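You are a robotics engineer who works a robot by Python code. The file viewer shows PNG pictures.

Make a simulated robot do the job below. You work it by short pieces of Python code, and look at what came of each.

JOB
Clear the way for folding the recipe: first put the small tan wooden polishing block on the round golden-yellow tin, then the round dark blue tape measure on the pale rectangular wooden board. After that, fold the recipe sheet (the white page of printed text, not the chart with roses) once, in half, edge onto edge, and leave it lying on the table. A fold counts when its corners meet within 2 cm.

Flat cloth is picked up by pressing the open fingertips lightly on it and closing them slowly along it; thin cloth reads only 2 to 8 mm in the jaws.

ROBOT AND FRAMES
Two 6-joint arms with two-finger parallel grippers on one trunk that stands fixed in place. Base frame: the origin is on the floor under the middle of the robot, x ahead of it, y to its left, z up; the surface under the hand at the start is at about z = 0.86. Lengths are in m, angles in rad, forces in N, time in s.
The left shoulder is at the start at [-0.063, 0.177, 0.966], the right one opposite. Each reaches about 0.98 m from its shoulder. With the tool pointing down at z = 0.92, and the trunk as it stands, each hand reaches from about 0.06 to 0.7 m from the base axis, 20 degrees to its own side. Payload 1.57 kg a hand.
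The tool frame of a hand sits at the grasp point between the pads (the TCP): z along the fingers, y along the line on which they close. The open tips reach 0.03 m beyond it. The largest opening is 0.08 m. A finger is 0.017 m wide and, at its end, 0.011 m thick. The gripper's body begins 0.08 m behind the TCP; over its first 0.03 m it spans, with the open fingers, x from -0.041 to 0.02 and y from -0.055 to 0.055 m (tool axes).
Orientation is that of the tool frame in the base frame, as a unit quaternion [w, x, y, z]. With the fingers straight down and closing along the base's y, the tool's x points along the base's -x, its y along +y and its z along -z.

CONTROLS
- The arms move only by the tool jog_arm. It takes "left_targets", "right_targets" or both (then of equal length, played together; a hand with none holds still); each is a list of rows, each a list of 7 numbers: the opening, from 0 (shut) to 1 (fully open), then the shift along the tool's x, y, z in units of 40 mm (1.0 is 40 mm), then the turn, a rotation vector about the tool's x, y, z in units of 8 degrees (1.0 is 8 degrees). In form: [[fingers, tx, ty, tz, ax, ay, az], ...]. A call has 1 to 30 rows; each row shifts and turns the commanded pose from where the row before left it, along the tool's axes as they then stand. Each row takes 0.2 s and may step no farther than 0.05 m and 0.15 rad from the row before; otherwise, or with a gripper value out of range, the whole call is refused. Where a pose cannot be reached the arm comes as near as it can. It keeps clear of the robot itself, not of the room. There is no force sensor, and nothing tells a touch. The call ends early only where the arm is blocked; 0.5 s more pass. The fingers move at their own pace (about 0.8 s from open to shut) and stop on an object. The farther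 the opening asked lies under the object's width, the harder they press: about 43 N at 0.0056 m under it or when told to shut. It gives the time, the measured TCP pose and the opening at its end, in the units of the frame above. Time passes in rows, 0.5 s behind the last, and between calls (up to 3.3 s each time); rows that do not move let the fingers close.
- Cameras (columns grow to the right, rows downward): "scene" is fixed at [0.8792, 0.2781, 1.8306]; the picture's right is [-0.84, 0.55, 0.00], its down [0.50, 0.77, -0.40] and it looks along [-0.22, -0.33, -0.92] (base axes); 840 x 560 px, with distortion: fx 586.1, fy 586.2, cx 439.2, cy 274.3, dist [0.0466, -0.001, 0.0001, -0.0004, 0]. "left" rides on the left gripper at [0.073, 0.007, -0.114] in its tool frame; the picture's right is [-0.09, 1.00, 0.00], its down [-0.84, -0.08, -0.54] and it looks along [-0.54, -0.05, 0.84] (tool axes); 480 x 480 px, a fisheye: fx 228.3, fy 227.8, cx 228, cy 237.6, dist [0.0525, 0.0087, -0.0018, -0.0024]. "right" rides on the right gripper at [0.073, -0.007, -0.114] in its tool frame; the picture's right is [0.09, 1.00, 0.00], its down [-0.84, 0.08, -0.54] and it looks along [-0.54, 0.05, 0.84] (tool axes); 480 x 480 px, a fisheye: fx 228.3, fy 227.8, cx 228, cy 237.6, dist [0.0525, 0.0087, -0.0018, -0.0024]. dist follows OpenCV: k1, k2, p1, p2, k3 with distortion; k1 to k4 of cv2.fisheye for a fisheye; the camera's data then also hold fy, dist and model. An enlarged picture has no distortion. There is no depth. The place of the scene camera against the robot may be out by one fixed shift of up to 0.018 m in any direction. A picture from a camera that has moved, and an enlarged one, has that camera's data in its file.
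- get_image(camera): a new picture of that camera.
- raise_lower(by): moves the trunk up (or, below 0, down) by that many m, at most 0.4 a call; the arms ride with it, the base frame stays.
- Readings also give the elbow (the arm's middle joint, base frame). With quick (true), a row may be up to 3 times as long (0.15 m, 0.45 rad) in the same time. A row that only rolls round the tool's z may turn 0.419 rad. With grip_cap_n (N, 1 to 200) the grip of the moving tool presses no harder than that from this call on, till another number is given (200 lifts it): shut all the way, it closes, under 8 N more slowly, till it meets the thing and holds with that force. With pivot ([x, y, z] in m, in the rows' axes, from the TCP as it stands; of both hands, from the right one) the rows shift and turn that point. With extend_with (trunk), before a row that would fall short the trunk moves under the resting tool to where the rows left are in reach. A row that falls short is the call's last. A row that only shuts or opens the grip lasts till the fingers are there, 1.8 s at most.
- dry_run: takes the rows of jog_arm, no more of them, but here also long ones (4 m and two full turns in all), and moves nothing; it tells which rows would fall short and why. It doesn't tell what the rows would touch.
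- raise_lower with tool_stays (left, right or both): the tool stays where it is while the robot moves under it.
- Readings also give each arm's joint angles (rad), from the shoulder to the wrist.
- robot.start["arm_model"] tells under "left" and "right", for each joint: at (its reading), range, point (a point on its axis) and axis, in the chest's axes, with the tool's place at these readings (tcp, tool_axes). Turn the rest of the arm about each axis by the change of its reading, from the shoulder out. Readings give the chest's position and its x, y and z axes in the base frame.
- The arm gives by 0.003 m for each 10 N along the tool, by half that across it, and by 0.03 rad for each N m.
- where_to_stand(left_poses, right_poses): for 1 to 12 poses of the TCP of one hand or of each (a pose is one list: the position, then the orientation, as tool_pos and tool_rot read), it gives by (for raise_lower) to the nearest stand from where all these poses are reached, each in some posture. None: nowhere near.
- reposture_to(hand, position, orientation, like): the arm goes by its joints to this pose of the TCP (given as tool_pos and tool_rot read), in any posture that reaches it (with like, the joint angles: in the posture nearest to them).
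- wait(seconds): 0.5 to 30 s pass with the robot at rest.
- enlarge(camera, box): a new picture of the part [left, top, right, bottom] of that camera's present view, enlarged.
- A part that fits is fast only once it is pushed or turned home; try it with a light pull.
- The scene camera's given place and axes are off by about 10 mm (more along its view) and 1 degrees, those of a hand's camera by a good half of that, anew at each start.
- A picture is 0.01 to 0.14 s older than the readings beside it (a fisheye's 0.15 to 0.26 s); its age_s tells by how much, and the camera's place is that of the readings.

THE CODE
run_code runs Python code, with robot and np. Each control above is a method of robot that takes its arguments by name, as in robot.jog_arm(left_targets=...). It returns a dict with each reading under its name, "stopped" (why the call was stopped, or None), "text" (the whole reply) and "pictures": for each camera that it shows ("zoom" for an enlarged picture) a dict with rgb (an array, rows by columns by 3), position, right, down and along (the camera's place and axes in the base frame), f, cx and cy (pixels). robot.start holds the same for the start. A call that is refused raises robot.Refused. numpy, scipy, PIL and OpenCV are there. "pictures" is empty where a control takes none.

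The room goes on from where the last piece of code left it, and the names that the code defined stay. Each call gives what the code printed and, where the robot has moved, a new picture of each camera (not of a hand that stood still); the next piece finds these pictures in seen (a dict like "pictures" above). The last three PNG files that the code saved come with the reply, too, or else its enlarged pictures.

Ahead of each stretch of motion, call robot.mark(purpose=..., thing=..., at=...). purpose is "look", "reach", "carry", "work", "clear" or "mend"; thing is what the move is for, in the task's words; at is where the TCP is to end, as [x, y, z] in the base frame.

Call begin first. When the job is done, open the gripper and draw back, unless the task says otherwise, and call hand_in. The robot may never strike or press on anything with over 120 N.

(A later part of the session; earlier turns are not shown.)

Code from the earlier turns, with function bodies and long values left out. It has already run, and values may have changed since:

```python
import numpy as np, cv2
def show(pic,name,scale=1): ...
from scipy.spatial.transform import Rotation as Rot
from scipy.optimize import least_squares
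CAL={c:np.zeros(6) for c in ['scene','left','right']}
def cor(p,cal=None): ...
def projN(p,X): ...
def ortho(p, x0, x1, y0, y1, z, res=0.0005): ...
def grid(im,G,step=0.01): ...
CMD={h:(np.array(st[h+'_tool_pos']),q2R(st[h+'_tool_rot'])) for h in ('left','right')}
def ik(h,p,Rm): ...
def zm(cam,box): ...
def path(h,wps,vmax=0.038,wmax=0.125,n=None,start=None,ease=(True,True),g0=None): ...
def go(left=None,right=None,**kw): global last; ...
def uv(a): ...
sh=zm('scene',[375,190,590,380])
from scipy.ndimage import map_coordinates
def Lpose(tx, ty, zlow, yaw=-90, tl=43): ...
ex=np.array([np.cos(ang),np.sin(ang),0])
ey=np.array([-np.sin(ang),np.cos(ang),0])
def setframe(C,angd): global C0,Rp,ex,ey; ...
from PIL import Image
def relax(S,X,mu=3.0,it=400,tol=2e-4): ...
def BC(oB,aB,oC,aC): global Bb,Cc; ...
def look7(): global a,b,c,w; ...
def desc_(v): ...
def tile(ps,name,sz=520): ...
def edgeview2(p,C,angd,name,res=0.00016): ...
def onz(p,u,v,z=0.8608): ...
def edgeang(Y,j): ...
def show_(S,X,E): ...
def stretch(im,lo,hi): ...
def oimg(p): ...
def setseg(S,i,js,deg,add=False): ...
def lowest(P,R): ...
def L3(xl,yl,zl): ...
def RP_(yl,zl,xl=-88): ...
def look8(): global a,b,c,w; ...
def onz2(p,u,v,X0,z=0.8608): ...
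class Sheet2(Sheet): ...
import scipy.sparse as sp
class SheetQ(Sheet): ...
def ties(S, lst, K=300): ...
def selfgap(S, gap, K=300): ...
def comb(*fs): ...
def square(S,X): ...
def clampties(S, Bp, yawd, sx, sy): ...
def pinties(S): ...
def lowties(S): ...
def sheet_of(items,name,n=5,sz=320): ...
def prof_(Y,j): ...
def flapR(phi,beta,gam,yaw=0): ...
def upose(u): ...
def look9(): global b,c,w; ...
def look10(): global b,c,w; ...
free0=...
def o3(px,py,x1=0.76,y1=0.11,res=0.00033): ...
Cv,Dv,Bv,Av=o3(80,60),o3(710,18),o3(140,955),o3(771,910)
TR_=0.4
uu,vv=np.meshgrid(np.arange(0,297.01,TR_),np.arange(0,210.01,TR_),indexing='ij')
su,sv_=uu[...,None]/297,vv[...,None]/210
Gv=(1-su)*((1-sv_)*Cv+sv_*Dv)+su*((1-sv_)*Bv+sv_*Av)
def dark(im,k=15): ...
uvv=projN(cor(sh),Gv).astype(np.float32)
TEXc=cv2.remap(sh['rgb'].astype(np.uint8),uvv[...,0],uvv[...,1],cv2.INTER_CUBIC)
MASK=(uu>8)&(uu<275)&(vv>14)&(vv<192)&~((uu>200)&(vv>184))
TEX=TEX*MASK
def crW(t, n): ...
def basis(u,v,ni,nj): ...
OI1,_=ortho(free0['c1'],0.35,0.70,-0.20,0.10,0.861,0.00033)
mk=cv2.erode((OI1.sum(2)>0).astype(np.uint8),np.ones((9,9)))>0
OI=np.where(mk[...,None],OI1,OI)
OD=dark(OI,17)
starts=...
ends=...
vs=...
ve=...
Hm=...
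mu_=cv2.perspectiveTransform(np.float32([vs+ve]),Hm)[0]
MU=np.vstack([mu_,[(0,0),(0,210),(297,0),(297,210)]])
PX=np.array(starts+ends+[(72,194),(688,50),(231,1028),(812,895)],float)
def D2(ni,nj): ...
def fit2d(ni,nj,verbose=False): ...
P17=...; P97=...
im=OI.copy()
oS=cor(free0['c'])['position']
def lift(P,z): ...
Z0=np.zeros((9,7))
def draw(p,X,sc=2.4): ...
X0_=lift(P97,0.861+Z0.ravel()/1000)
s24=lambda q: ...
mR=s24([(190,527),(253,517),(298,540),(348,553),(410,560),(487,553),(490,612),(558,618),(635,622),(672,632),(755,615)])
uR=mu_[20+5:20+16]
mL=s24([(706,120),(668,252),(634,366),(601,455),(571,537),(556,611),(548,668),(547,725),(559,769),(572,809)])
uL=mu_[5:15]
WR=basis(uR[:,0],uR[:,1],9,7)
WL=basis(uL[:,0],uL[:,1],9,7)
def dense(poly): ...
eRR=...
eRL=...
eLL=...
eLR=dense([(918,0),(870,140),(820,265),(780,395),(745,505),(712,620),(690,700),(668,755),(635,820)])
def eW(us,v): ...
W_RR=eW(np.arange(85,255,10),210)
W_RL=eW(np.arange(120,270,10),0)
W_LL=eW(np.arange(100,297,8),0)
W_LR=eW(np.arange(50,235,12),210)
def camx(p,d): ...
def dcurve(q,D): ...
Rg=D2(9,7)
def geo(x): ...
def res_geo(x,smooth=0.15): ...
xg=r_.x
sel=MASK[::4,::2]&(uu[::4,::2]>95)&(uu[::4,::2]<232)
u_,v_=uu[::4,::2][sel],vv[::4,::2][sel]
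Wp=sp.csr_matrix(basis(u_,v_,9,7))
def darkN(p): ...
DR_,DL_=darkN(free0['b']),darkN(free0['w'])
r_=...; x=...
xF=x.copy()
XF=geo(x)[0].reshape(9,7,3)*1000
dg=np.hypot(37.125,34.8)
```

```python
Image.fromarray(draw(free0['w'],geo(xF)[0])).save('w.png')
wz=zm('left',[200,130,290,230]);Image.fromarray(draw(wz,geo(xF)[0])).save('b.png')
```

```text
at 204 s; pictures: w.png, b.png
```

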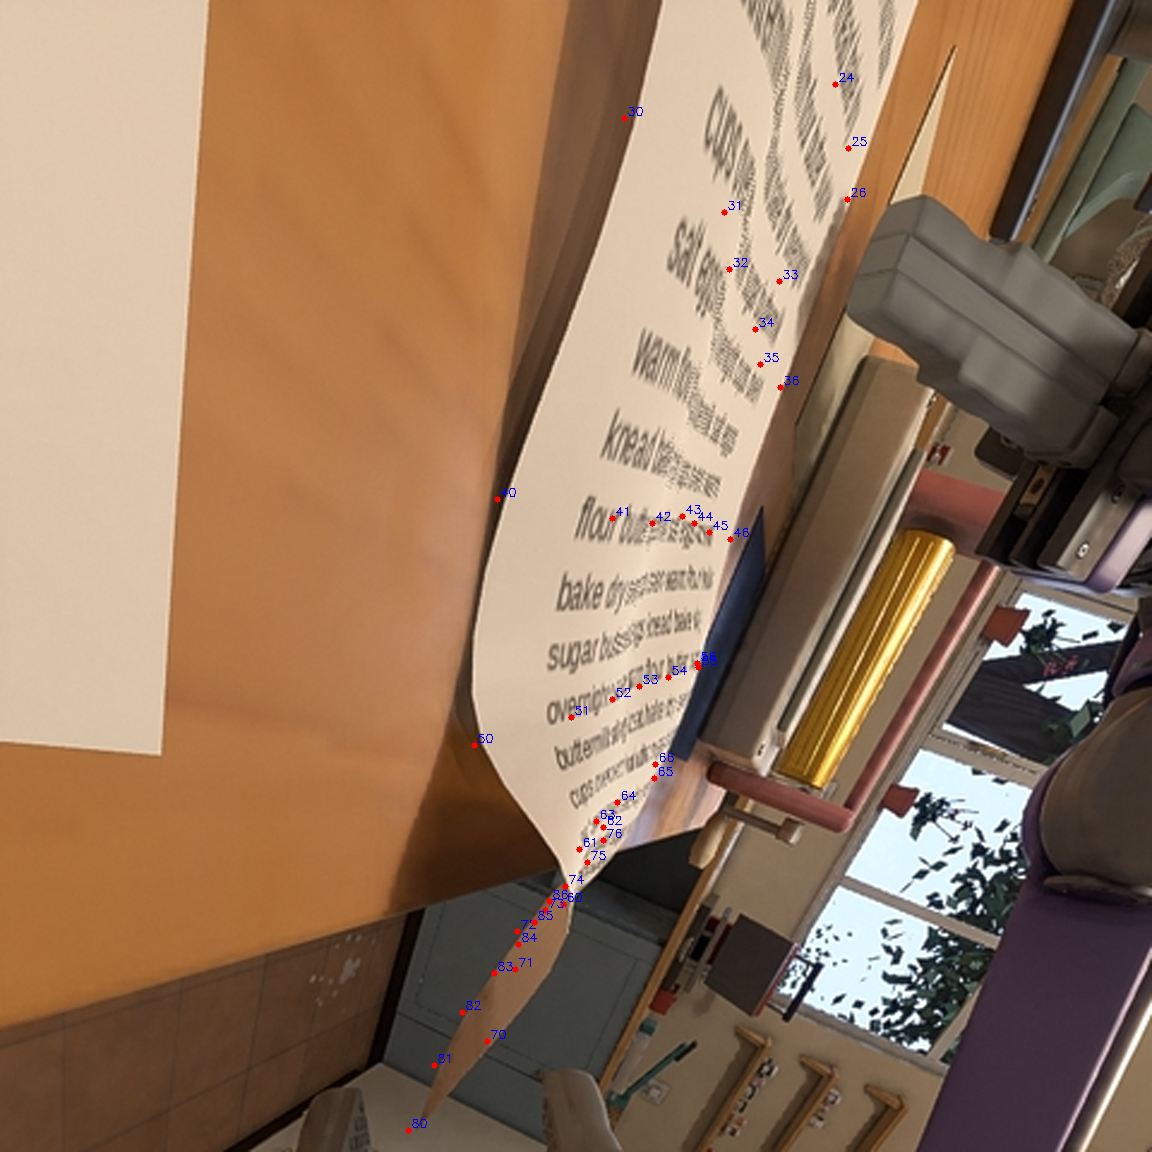

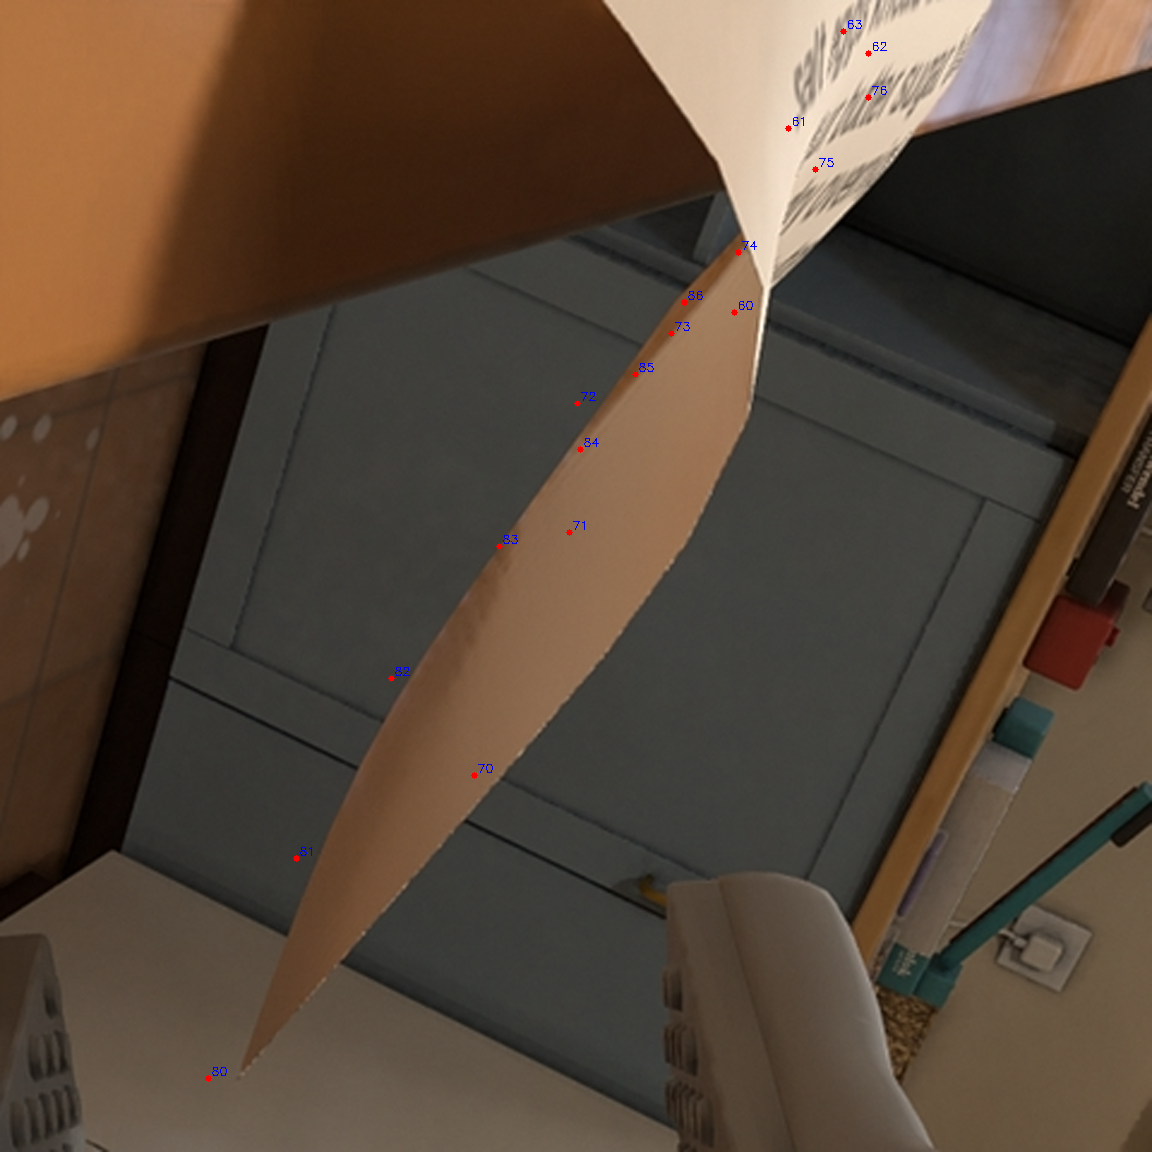

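```python
XFm=geo(xF)[0]
def mat(u,v,X=None): return (basis(np.array([float(u)]),np.array([float(v)]),9,7)@(XFm if X is None else X))[0]
Cn,Dn=XFm[0],XFm[6];an_=np.degrees(np.arctan2(Dn[0]-Cn[0],Cn[1]-Dn[1]));print(Cn,Dn,an_);setframe(Cn[:2],an_)
Xp=mat(130,55);Xg=mat(279,56);print('pin',Xp,'grip',Xg,'edge',mat(279,0),np.linalg.norm(Xp-Xg))
Rg_=flapR(160,-24,0);Pg=Xg+[0,0,0.004]-0.03*Rg_[:,2]
print(Pg,ik('left',Pg,Rg_),'cam',Pg+Rg_@[0.073,0.007,-0.114],'now',CMD['left'][0])
pp,Rr2=Lpose(Xp[0],Xp[1],0.8588,an_+90,30);print(pp,ik('right',pp,Rr2))
for sgn in (1,-1): print('fingertip corners x',[round((Pg+Rg_@[x_,sgn*y_,0.03])[0],3) for x_ in(-0.0085,0.0085) for y_ in (0.02,0.031)])
```

```text
[0.636  0.0763 0.861 ] [ 0.6835 -0.1271  0.861 ] 13.150801885329718
pin [ 0.5231 -0.0063  0.8704] grip [ 0.3947 -0.0227  0.868 ] edge [0.3848 0.0284 0.8813] 0.12952392764837617
[0.3925 0.005  0.8834] [ 0.072  0.401  0.     2.452  1.196  1.505 -2.909  0.343] cam [0.4538 0.1233 0.9081] now [0.3917 0.0748 0.9023]
[ 0.5249 -0.0138  0.889 ] [-0.095  0.566  0.     1.826  0.505  1.498 -1.766  0.533]
fingertip corners x [np.float64(0.395), np.float64(0.399), np.float64(0.41), np.float64(0.415)]
fingertip corners x [np.float64(0.379), np.float64(0.375), np.float64(0.395), np.float64(0.39)]
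at 204 s; pictures: none, as the robot has not moved
```

```python
ph,_=Lpose(Xp[0],Xp[1]-0.004,0.882,an_+90,30);pm,Rm_=Lpose(0.565,-0.08,0.892,100,37)
sr=path('right',[(pm,Rm_,0),(ph,Rr2,0),(pp,Rr2,0)],n=11)
sl=path('left',[((CMD['left'][0]+Pg)/2+[-0.004,0,0],Rg_,0.5),(Pg,Rg_,0.42)],n=8)
sl+=[sl[-1]]*4+[(Pg,Rg_,0.0)]
robot.mark(purpose='mend',thing='recipe sheet',at=Pg.tolist())
go(left=sl,right=sr,grip_cap_n=20)
look10()
```

```text
left [0.3932 0.006  0.8849] err mm [0.7 1.  1.5] rot deg [-0.5  -0.5   0.32] w 0.0035
right [ 0.525  -0.0121  0.8911] err mm [0.1 1.7 2.1] rot deg [0.19 0.15 0.17] w 0.0002
stopped: None clock 208.5 chest [-0.0938, -0.0007, 0.9708]
at 209 s; pictures: scene, right, left, s.png, b.png, w.png
```

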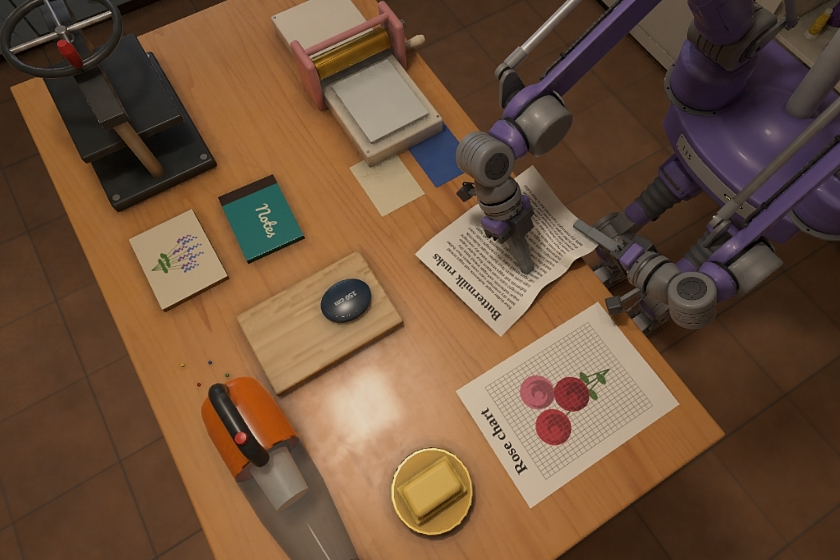

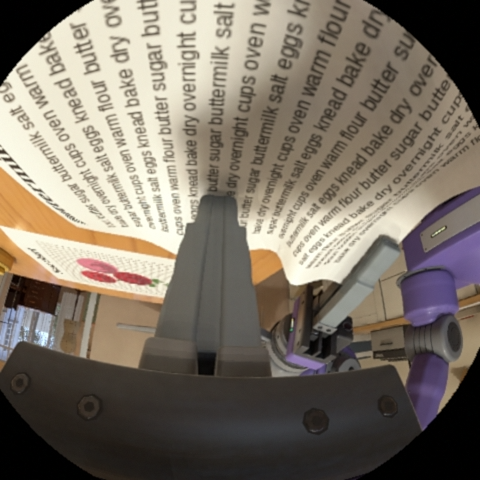

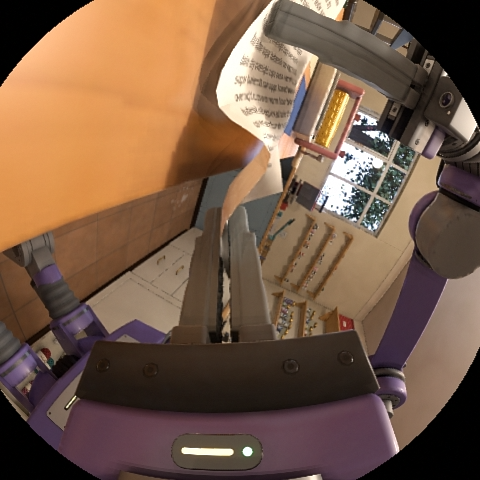

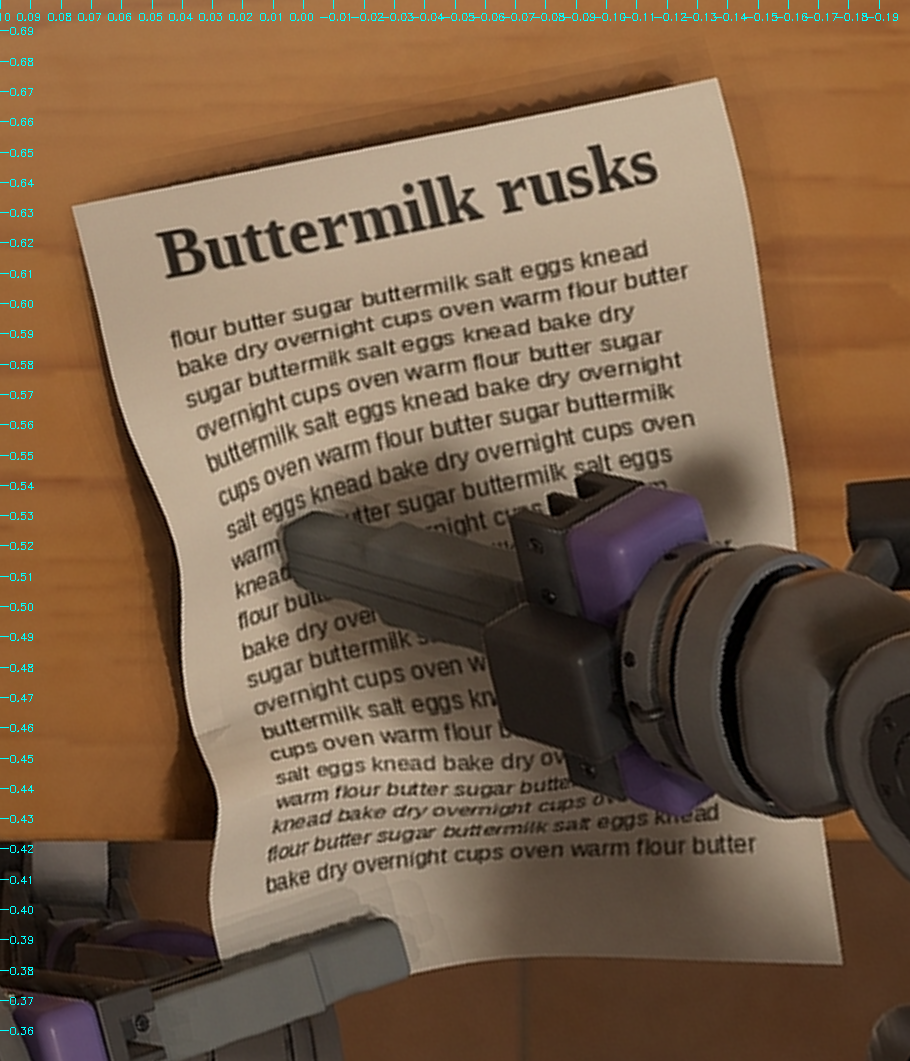

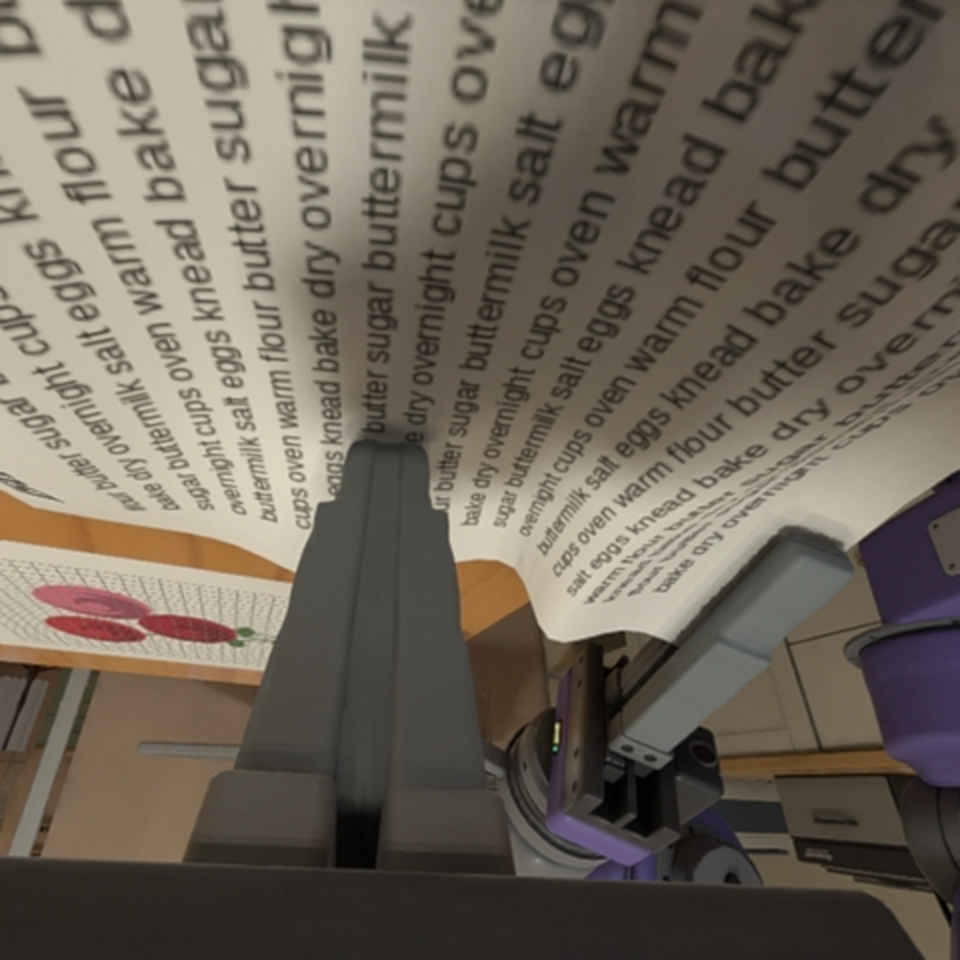

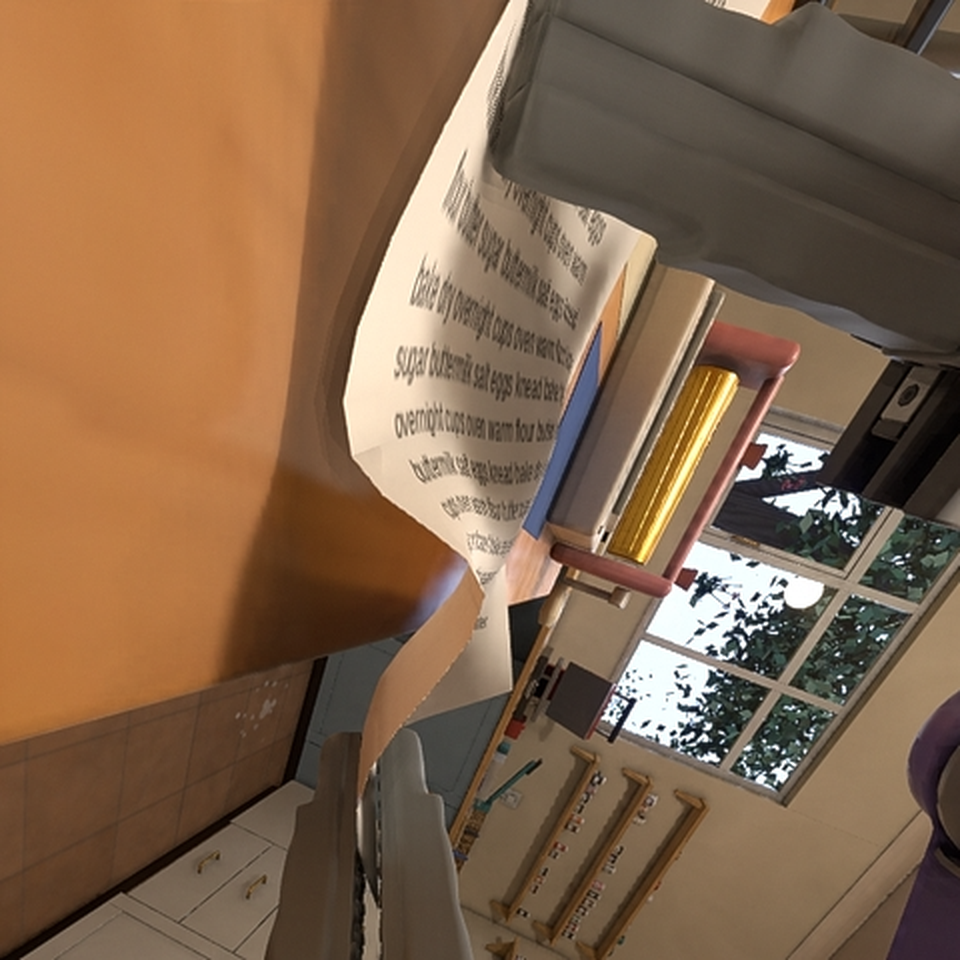

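```python
P1=Pg-0.020*ex+0.006*ey+[0,0,0.003]
robot.mark(purpose='mend',thing='recipe sheet',at=P1.tolist())
go(left=path('left',[(P1,Rg_,0)],n=7))
look10()
```

```text
left [0.3742 0.0072 0.8877] err mm [2.6 0.9 1.3] rot deg [-0.05 -0.42  0.5 ] w 0.0028
right [ 0.5239 -0.0118  0.8905] err mm [-1.   2.   1.5] rot deg [0.22 0.55 0.27] w 0.0002
stopped: None clock 211.0 chest [-0.0934, -0.0007, 0.9708]
at 211 s; pictures: scene, left, s.png, b.png, w.png
```

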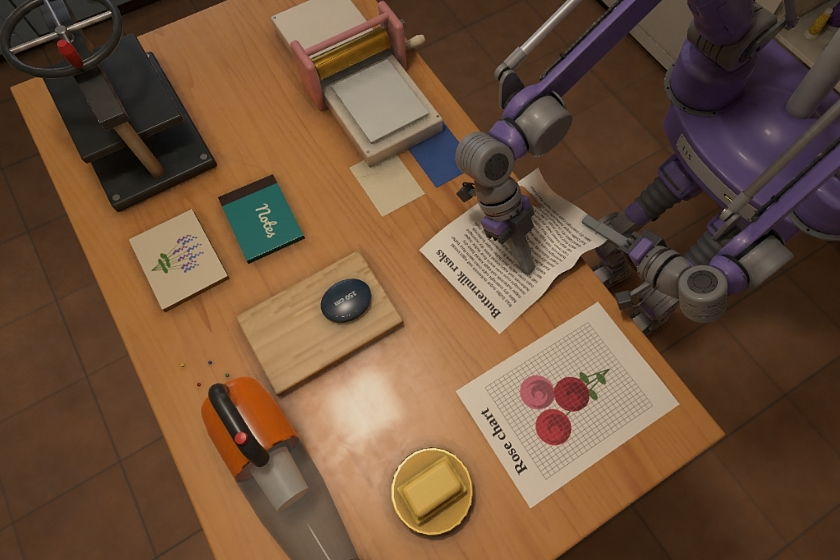

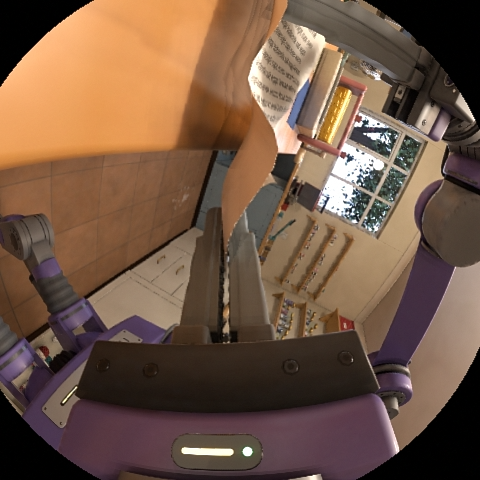

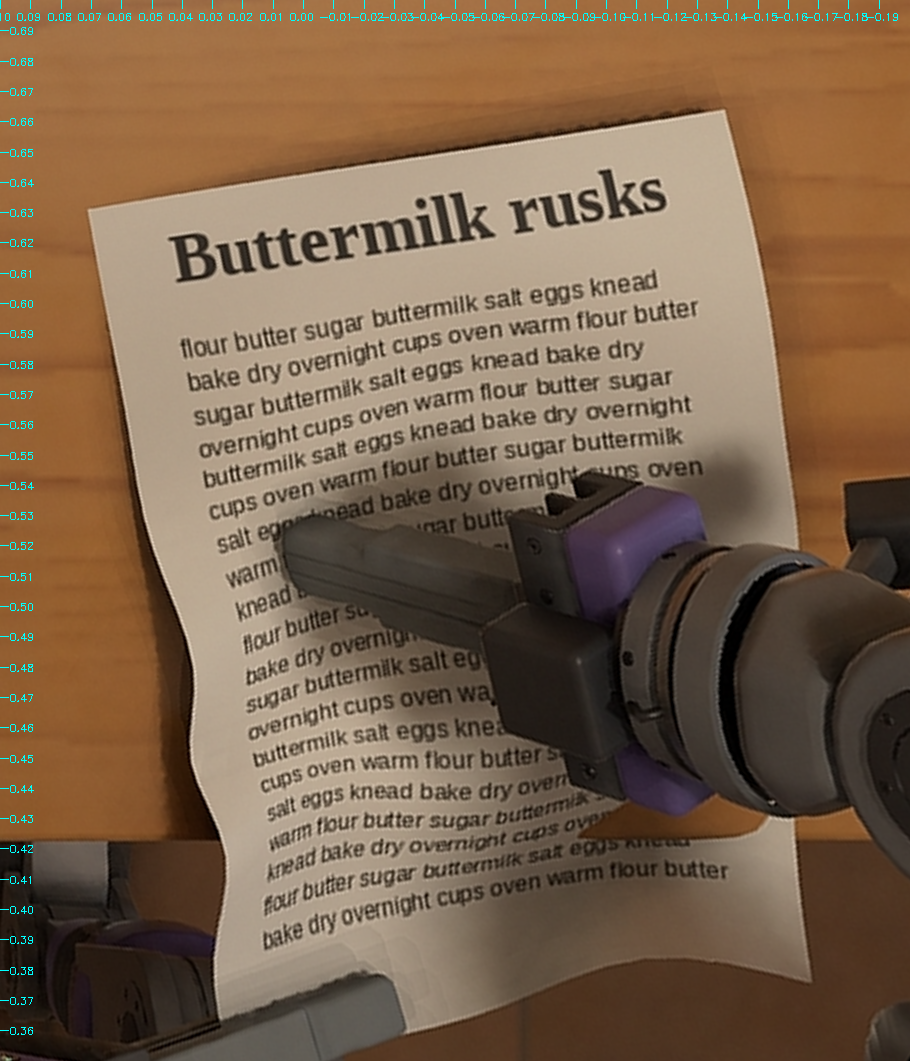

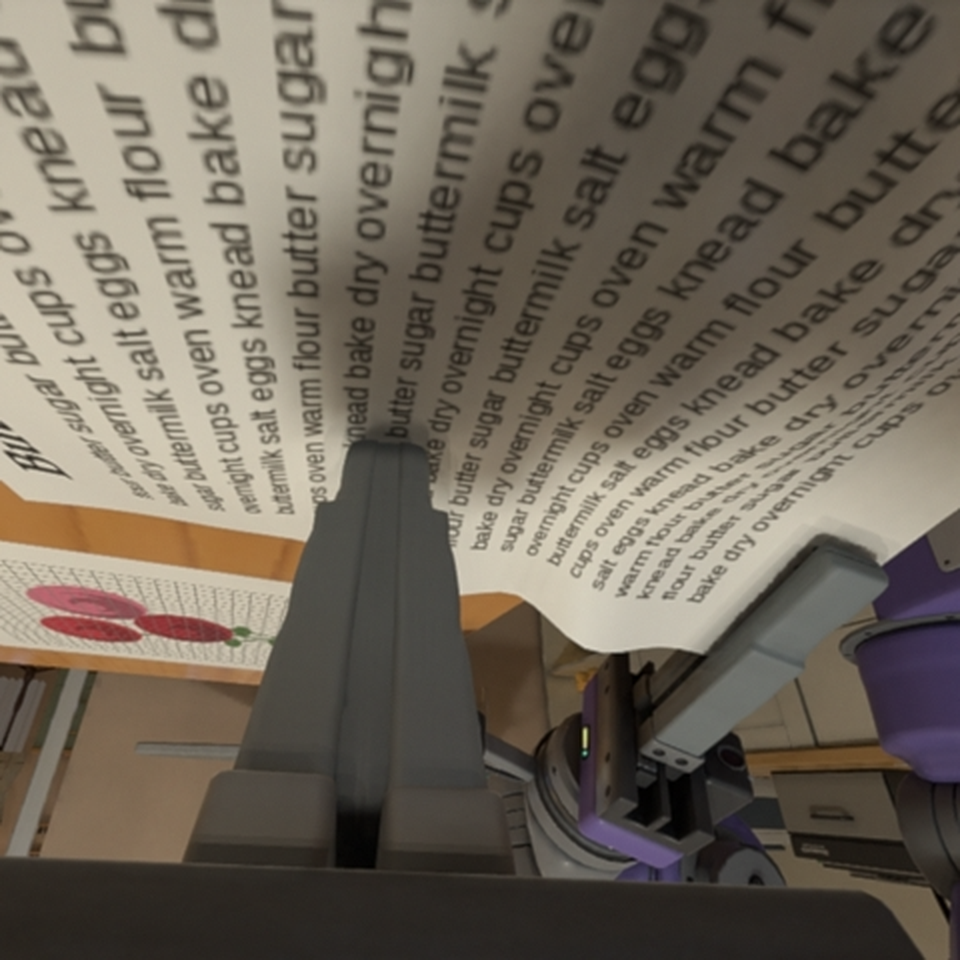

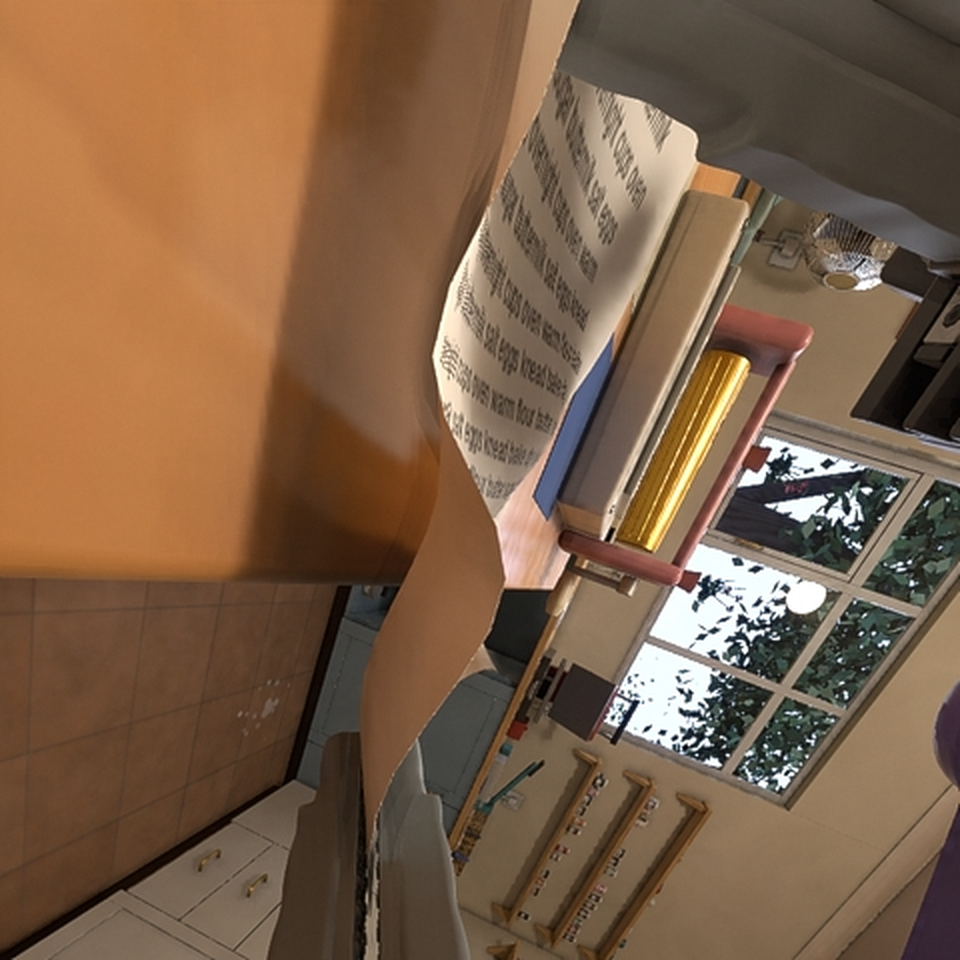

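```python
import time
import inspect
look10()
```

```text
at 211 s; pictures: s.png, b.png, w.png
```

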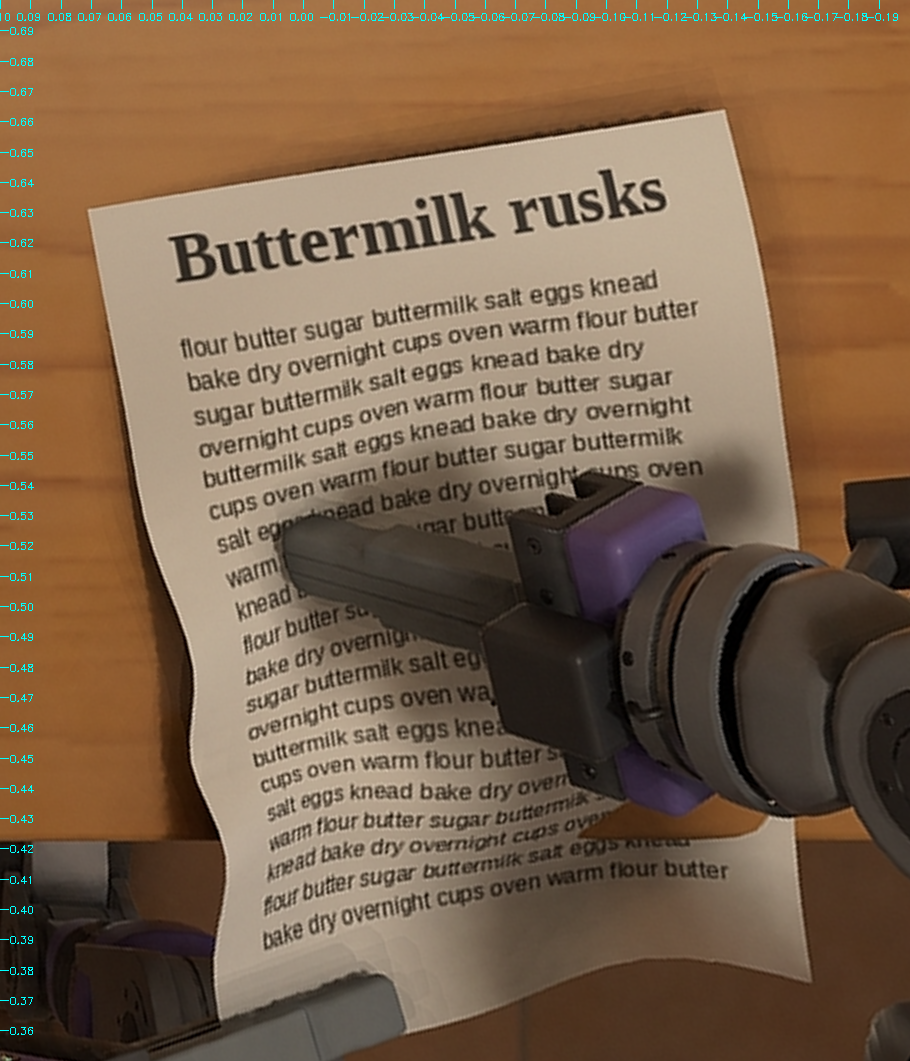

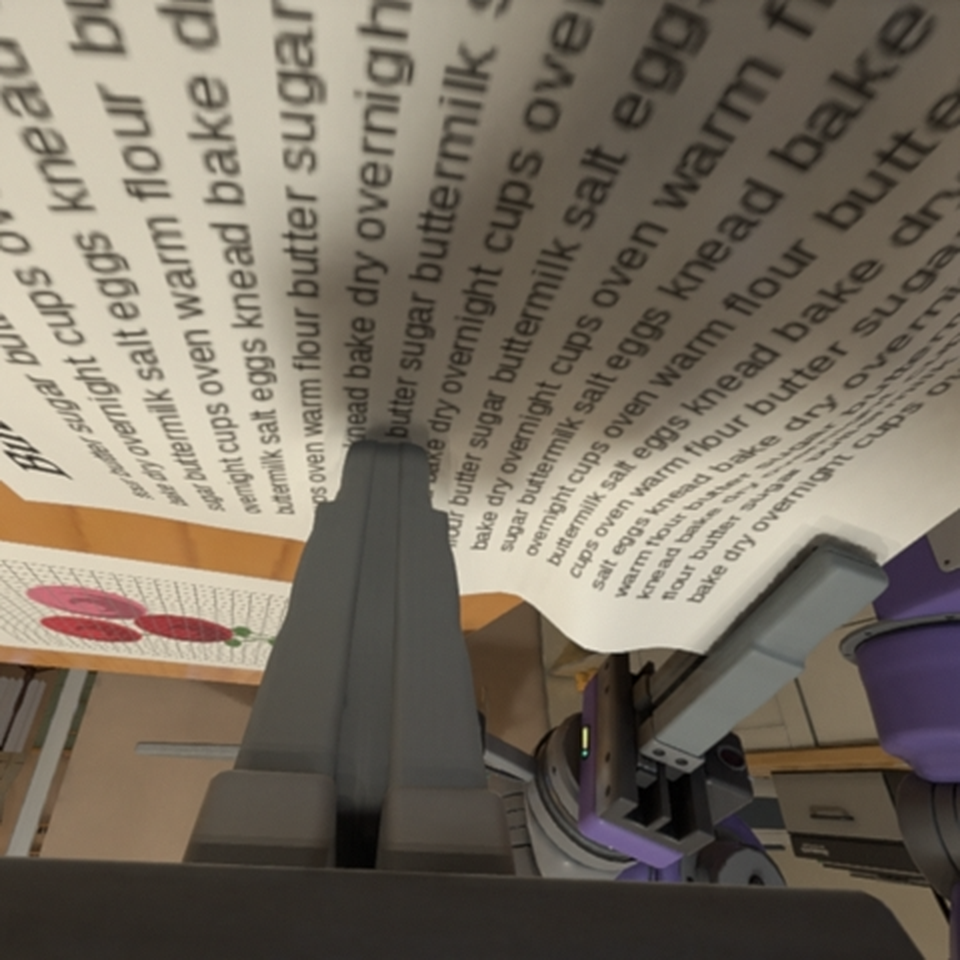

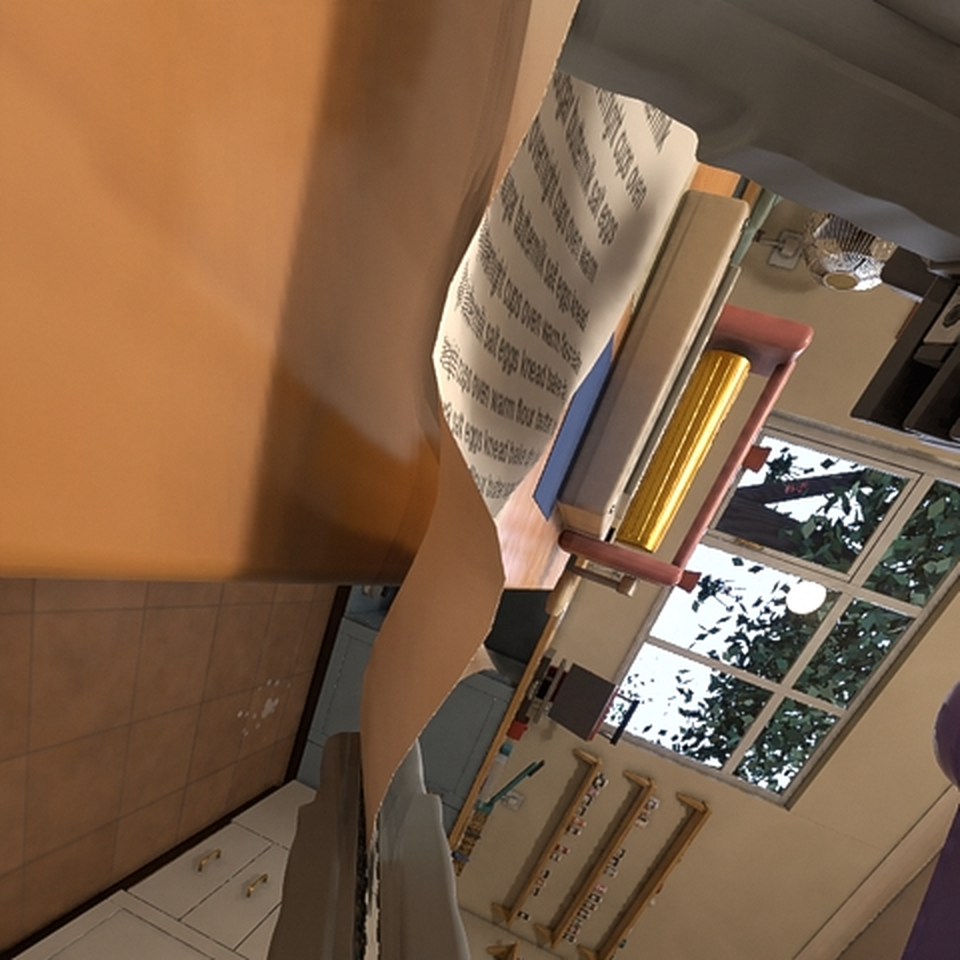

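```python
import types
names=[k for k,v in globals().items() if not k.startswith('_') and not isinstance(v,types.ModuleType)]
fn=[k for k in names if isinstance(globals()[k],(types.FunctionType,type))]
print(fn)
for k in names:
    v=globals()[k]
    if isinstance(v,np.ndarray) and v.size>30: print(k,v.shape,end='; ')
print()
for k in names:
    v=globals()[k]
    if isinstance(v,(list,tuple,dict)) and k not in fn:
        try:
            s=len(v)
            if isinstance(v,dict) and 'rgb' in v: print('PIC',k,v.get('cam'),end='; ')
            elif isinstance(v,(list,tuple)) and s and isinstance(v[0],dict): print('PICS',k,s,end='; ')
            elif isinstance(v,dict): print('DICT',k,list(v.keys())[:8],end='; ')
        except: pass
print(TR_,CAL)
show(255-np.clip(TEX/TEX.max(),0,1)*255,'tex.png')
```

```text
['show', 'zoom', 'ray', 'hit', 'proj', 'tri', 'Rot', 'q2R', 'R2q', 'least_squares', 'cor', 'projN', 'ortho', 'toolpt', 'bundle', 'T', 'grid', 'orow', 'Rz', 'Ry', 'Rx', 'ori', 'pose', 'ws', 'mkrows', 'dry', 'okk', 'ik', 'zm', 'uv', 'CubicSpline', 'PchipInterpolator', 'Slerp', 'RotationSpline', 'path', 'rep', 'go', 'hold', 'dots', 'tips', 'img', 'd', 'h2', 'Hh', 'tilt', 'both', 'h15', 'map_coordinates', 'edgeprof', 'Gpose', 'tipof', 'g', 'minimize', 'elastica', 'px', 'sideview', 'f', 'thmin', 'Npose', 'elast2', 'Lpose', 'oinv', 'look', 'chain', 'solve', 'Vp', 'hitplane', 'solve2', 'desc', 'res', 'gen', 'ray_', 'onplane', 'prof', 'enh', 'sdf', 'loc', 'along', 'Sheet', 'check_grad', 'sheet_', 'ld', 'setrow', 'setcol', 'rows', 'withforce', 'edgeview', 'fromedge', 'look2', 'look3', 'ov', 'base', 'pinch_sim', 'L2B', 'Pp', 'look4', 'oi', 'scp', 'setdiag', 'setframe', 'con', 'look5', 'con2', 'o2X', 'curve3d', 'look6', 'skewinit', 'relax', 'BC', 'look7', 'desc_', 'tile',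 'edgeview2', 'onz', 'edgeang', 'show_', 'stretch', 'oimg', 'setseg', 'lowest', 'L3', 'RP_', 'look8', 'onz2', 'Sheet2', 'SheetQ', 'ties', 'selfgap', 'comb', 'square', 'clampties', 'pinties', 'lowties', 'sheet_of', 'prof_', 'flapR', 'upose', 'look9', 'look10', 'o3', 'dark', 'crW', 'basis', 'D2', 'fit2d', 'lift', 'draw', 's24', 'dense', 'eW', 'camx', 'dcurve', 'geo', 'res_geo', 'darkN', 'res_all', 'mat']
P (221, 2); im (1061, 910, 3); r1 (401, 1100, 3); bg (564, 840); r3 (401, 1100, 3); X (63, 3); th (130,); x (75,); im1 (480, 800, 3); im2 (480, 800, 3); sv (351, 1000, 3); Ds (564, 840); ms (564, 840); r2 (401, 1100, 3); u_ (18699,); v_ (18699,); X2 (81, 3); Y (9, 7, 3); uu (743, 526); vv (743, 526); su (743, 526, 1); sv_ (743, 526, 1); Gv (743, 526, 3); uvv (743, 526, 2); TEXc (743, 526, 3); TEX (743, 526); MASK (743, 526); OI (1061, 910, 3); OI1 (1061, 910, 3); mk (1061, 910); OD (1061, 910); mu_ (40, 2); MU (44, 2); PX (44, 2); P97 (63, 2); P17 (221, 2); Z0 (9, 7); X0_ (63, 3); WR (11, 63); WL (10, 63); eRR (600, 2); eRL (600, 2); eLL (900, 2); eLR (480, 2); W_RR (17, 63); W_RL (15, 63); W_LL (25, 63); W_LR (16, 63); Rg (94, 63); xg (75,); sel (186, 263); DR_ (960, 960); DL_ (960, 960); Tb (18699,); IR (960, 960); IL (960, 960); xF (75,); XF (9, 7, 3); XFm (63, 3); 
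DICT seen ['scene', 'right', 'left']; PIC z left; DICT P0 ['scene', 'right', 'left']; DICT Z ['s_block', 's_tape', 's_tin', 'l_sheet', 'r_sheet', 'l_tin', 's_sheet', 's_rhand']; PIC L left; PIC LT left; DICT obs ['A', 'B', 'C', 'D', 'rose_nr', 'rose_nl', 'rose_fr', 'tablecorner']; DICT st ['stopped', 'text', 'clock', 'left_tool_pos', 'left_tool_rot', 'left_width', 'left_joint angles', 'left_elbow']; DICT CAL ['scene', 'left', 'right']; PIC sb scene; PIC lf left; PIC rf right; DICT PL ['A', 'B', 'C', 'D', 'rnr', 'rnl', 'rfr', 'gnr']; DICT FR ['n1', 'n2', 'tapetop']; PIC pic left; DICT cal ['scene', 'left', 'right']; PIC a left; PIC b right; DICT r ['stopped', 'text', 'every row is in reach', 'pictures']; DICT CMD ['left', 'right']; DICT OPEN ['left', 'right']; PIC sm scene; PIC rm right; PICS LOG 71; DICT last ['stopped', 'text', 'clock', 'left_tool_pos', 'left_tool_rot', 'left_width', 'left_joint angles', 'left_elbow']; PIC l2 left; PIC lfull left; PIC a2 left; PIC b2 right; PIC sh scene; PIC r3p right; PIC l3p left; PIC s3p scene; DICT r4 ['stopped', 'text', 'clock', 'left_tool_pos', 'left_tool_rot', 'left_width', 'left_joint angles', 'left_elbow']; PIC e0 left; PIC c scene; DICT r5 ['stopped', 'text', 'clock', 'left_tool_pos', 'left_tool_rot', 'left_width', 'left_joint angles', 'left_elbow']; PIC lf_ left; PIC c2 scene; PIC a3 left; PIC sc scene; PIC a4 left; PIC b5 right; PIC a5 left; PIC c5 scene; PIC pb right; PIC a6 left; DICT FIT [0.05, 0.06, 0.065]; DICT so ['x', 'cost', 'fun', 'jac', 'grad', 'optimality', 'active_mask', 'nfev']; PIC z1 left; PIC z2 left; PIC a_held left; PIC b_held right; PIC c_held scene; PIC zB left; PIC zL left; PIC zA left; PIC c_free scene; PIC b_free right; PIC cc scene; PIC rz right; PIC sz scene; PIC lz left; PIC pa left; PIC pc scene; DICT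 cu [1, 2]; PIC p317 left; PIC p332 left; PIC p349 left; PICS pre 3; PICS held 3; PICS w0 3; PICS w1 3; PICS pin1 3; PIC rf_ right; PIC sz2 scene; PIC rz2 right; PIC aL left; PIC cS scene; PIC bR right; PICS st2 3; PIC aL2 left; PIC cS2 scene; PICS prs 3; PIC e1 right; PIC e2 left; PIC e3 right; PICS st3 3; PICS st4 3; PICS st5 3; PIC zz right; PICS st6 3; PICS st7 3; PICS st8 3; PIC c3 scene; DICT am ['at', 'range', 'point', 'axis', 'slides', 'tcp', 'tool_axes']; DICT base2 ['a', 'c', 'w']; PIC w left; DICT held2 ['a', 'c', 'w']; DICT st9 ['a', 'c', 'w']; PIC bb right; PIC scz scene; DICT heldA ['b', 'c', 'w']; DICT heldB ['b', 'c', 'w', 'wf']; PIC wf left; DICT r_ ['x', 'cost', 'fun', 'jac', 'grad', 'optimality', 'active_mask', 'nfev']; PIC cz scene; PIC bz right; PIC wz left; DICT heldO ['c', 'b', 'w']; DICT free0 ['c', 'c1', 'c2', 'b', 'b1', 'w', 'w1']; 0.4 {'scene': array([ 0.0025, -0.0072, -0.015 , -0.0023,  0.0052,  0.0064]), 'left': array([-0.0042,  0.0041, -0.0039,  0.0002, -0.0029, -0.0006]), 'right': array([0.0095, 0.0049, 0.007 , 0.004 , 0.0037, 0.0239])}
at 211 s; pictures: tex.png
```

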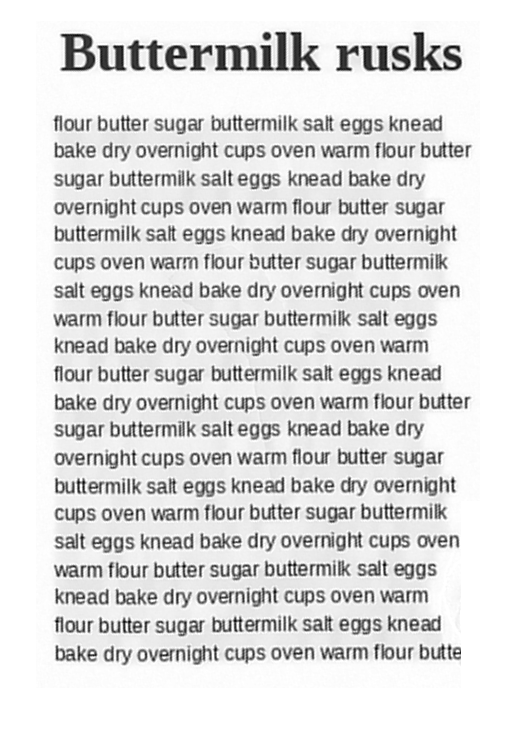

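```python
np.set_printoptions(linewidth=200,suppress=True,precision=1)
print('z',(XF[...,2]-0.860)*1000)
print('len u',np.linalg.norm(np.diff(XF,axis=0),axis=2)*1000)
print('len v',np.linalg.norm(np.diff(XF,axis=1),axis=2)*1000)
np.set_printoptions(precision=4)
show(grid(*ortho(free0['c'],0.35,0.70,-0.20,0.10,0.861,0.00033)),'s.png');show(free0['b'],'b.png',2);show(free0['w'],'w.png',2)
```

```text
z [[860180.3 860138.6 860129.4 860131.  860137.7 860135.  860122.4]
 [867897.3 863920.2 861772.2 860203.7 860150.8 860211.6 859670. ]
 [859393.9 868339.  867690.1 863788.7 861099.2 862280.  860157.7]
 [866843.3 873046.1 867979.7 871329.5 861989.  859389.8 861264.3]
 [859307.9 868992.2 868446.  867242.6 863481.3 862014.4 863458.5]
 [864391.9 872347.6 872274.1 871071.7 872194.3 875075.9 869022.4]
 [892417.7 884913.8 882164.6 872195.  870427.2 875352.6 868277.7]
 [886445.2 879962.4 868418.7 866770.5 863399.8 862222.8 859315.6]
 [874084.  866063.4 859945.2 857496.1 854343.4 849743.1 845082. ]]
len u [[35371.7 37299.4 38217.9 38666.  38389.4 37999.5 37822.6]
 [42193.2 37272.7 35727.6 34485.6 35600.8 36189.5 37042.2]
 [35565.3 36381.9 37147.8 34077.  35378.7 37334.  36967.3]
 [37163.2 36730.  36199.9 38902.1 37036.3 36849.4 37116.6]
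 [35031.4 33006.8 33519.9 36535.6 36531.4 35994.  36758. ]
 [34752.9 27307.6 29743.6 37727.  39413.6 36484.1 36414. ]
 [36827.5 33561.4 38656.  32479.8 34328.7 39491.9 36212. ]
 [36494.2 40846.4 33321.5 29109.  28974.1 33988.  36986.5]]
len v [[34926.9 34739.4 35252.6 34350.8 34545.6 34979.6]
 [36112.2 35846.4 35284.8 34492.  34085.9 34633. ]
 [35721.5 34149.9 34353.4 35236.  34856.8 35831.7]
 [35199.7 34882.  31742.5 37570.4 36127.9 35231.1]
 [35624.4 33649.7 32568.9 35506.1 35980.5 34487.6]
 [35011.7 33665.5 33091.6 34854.9 33973.9 34764.8]
 [34251.7 34184.5 39752.  34352.8 31601.1 35398.4]
 [32298.4 37596.  35985.4 35172.  33222.9 33821.3]
 [32919.3 33891.3 34110.6 34955.1 35675.4 35506.6]]
at 211 s; pictures: s.png, b.png, w.png
```

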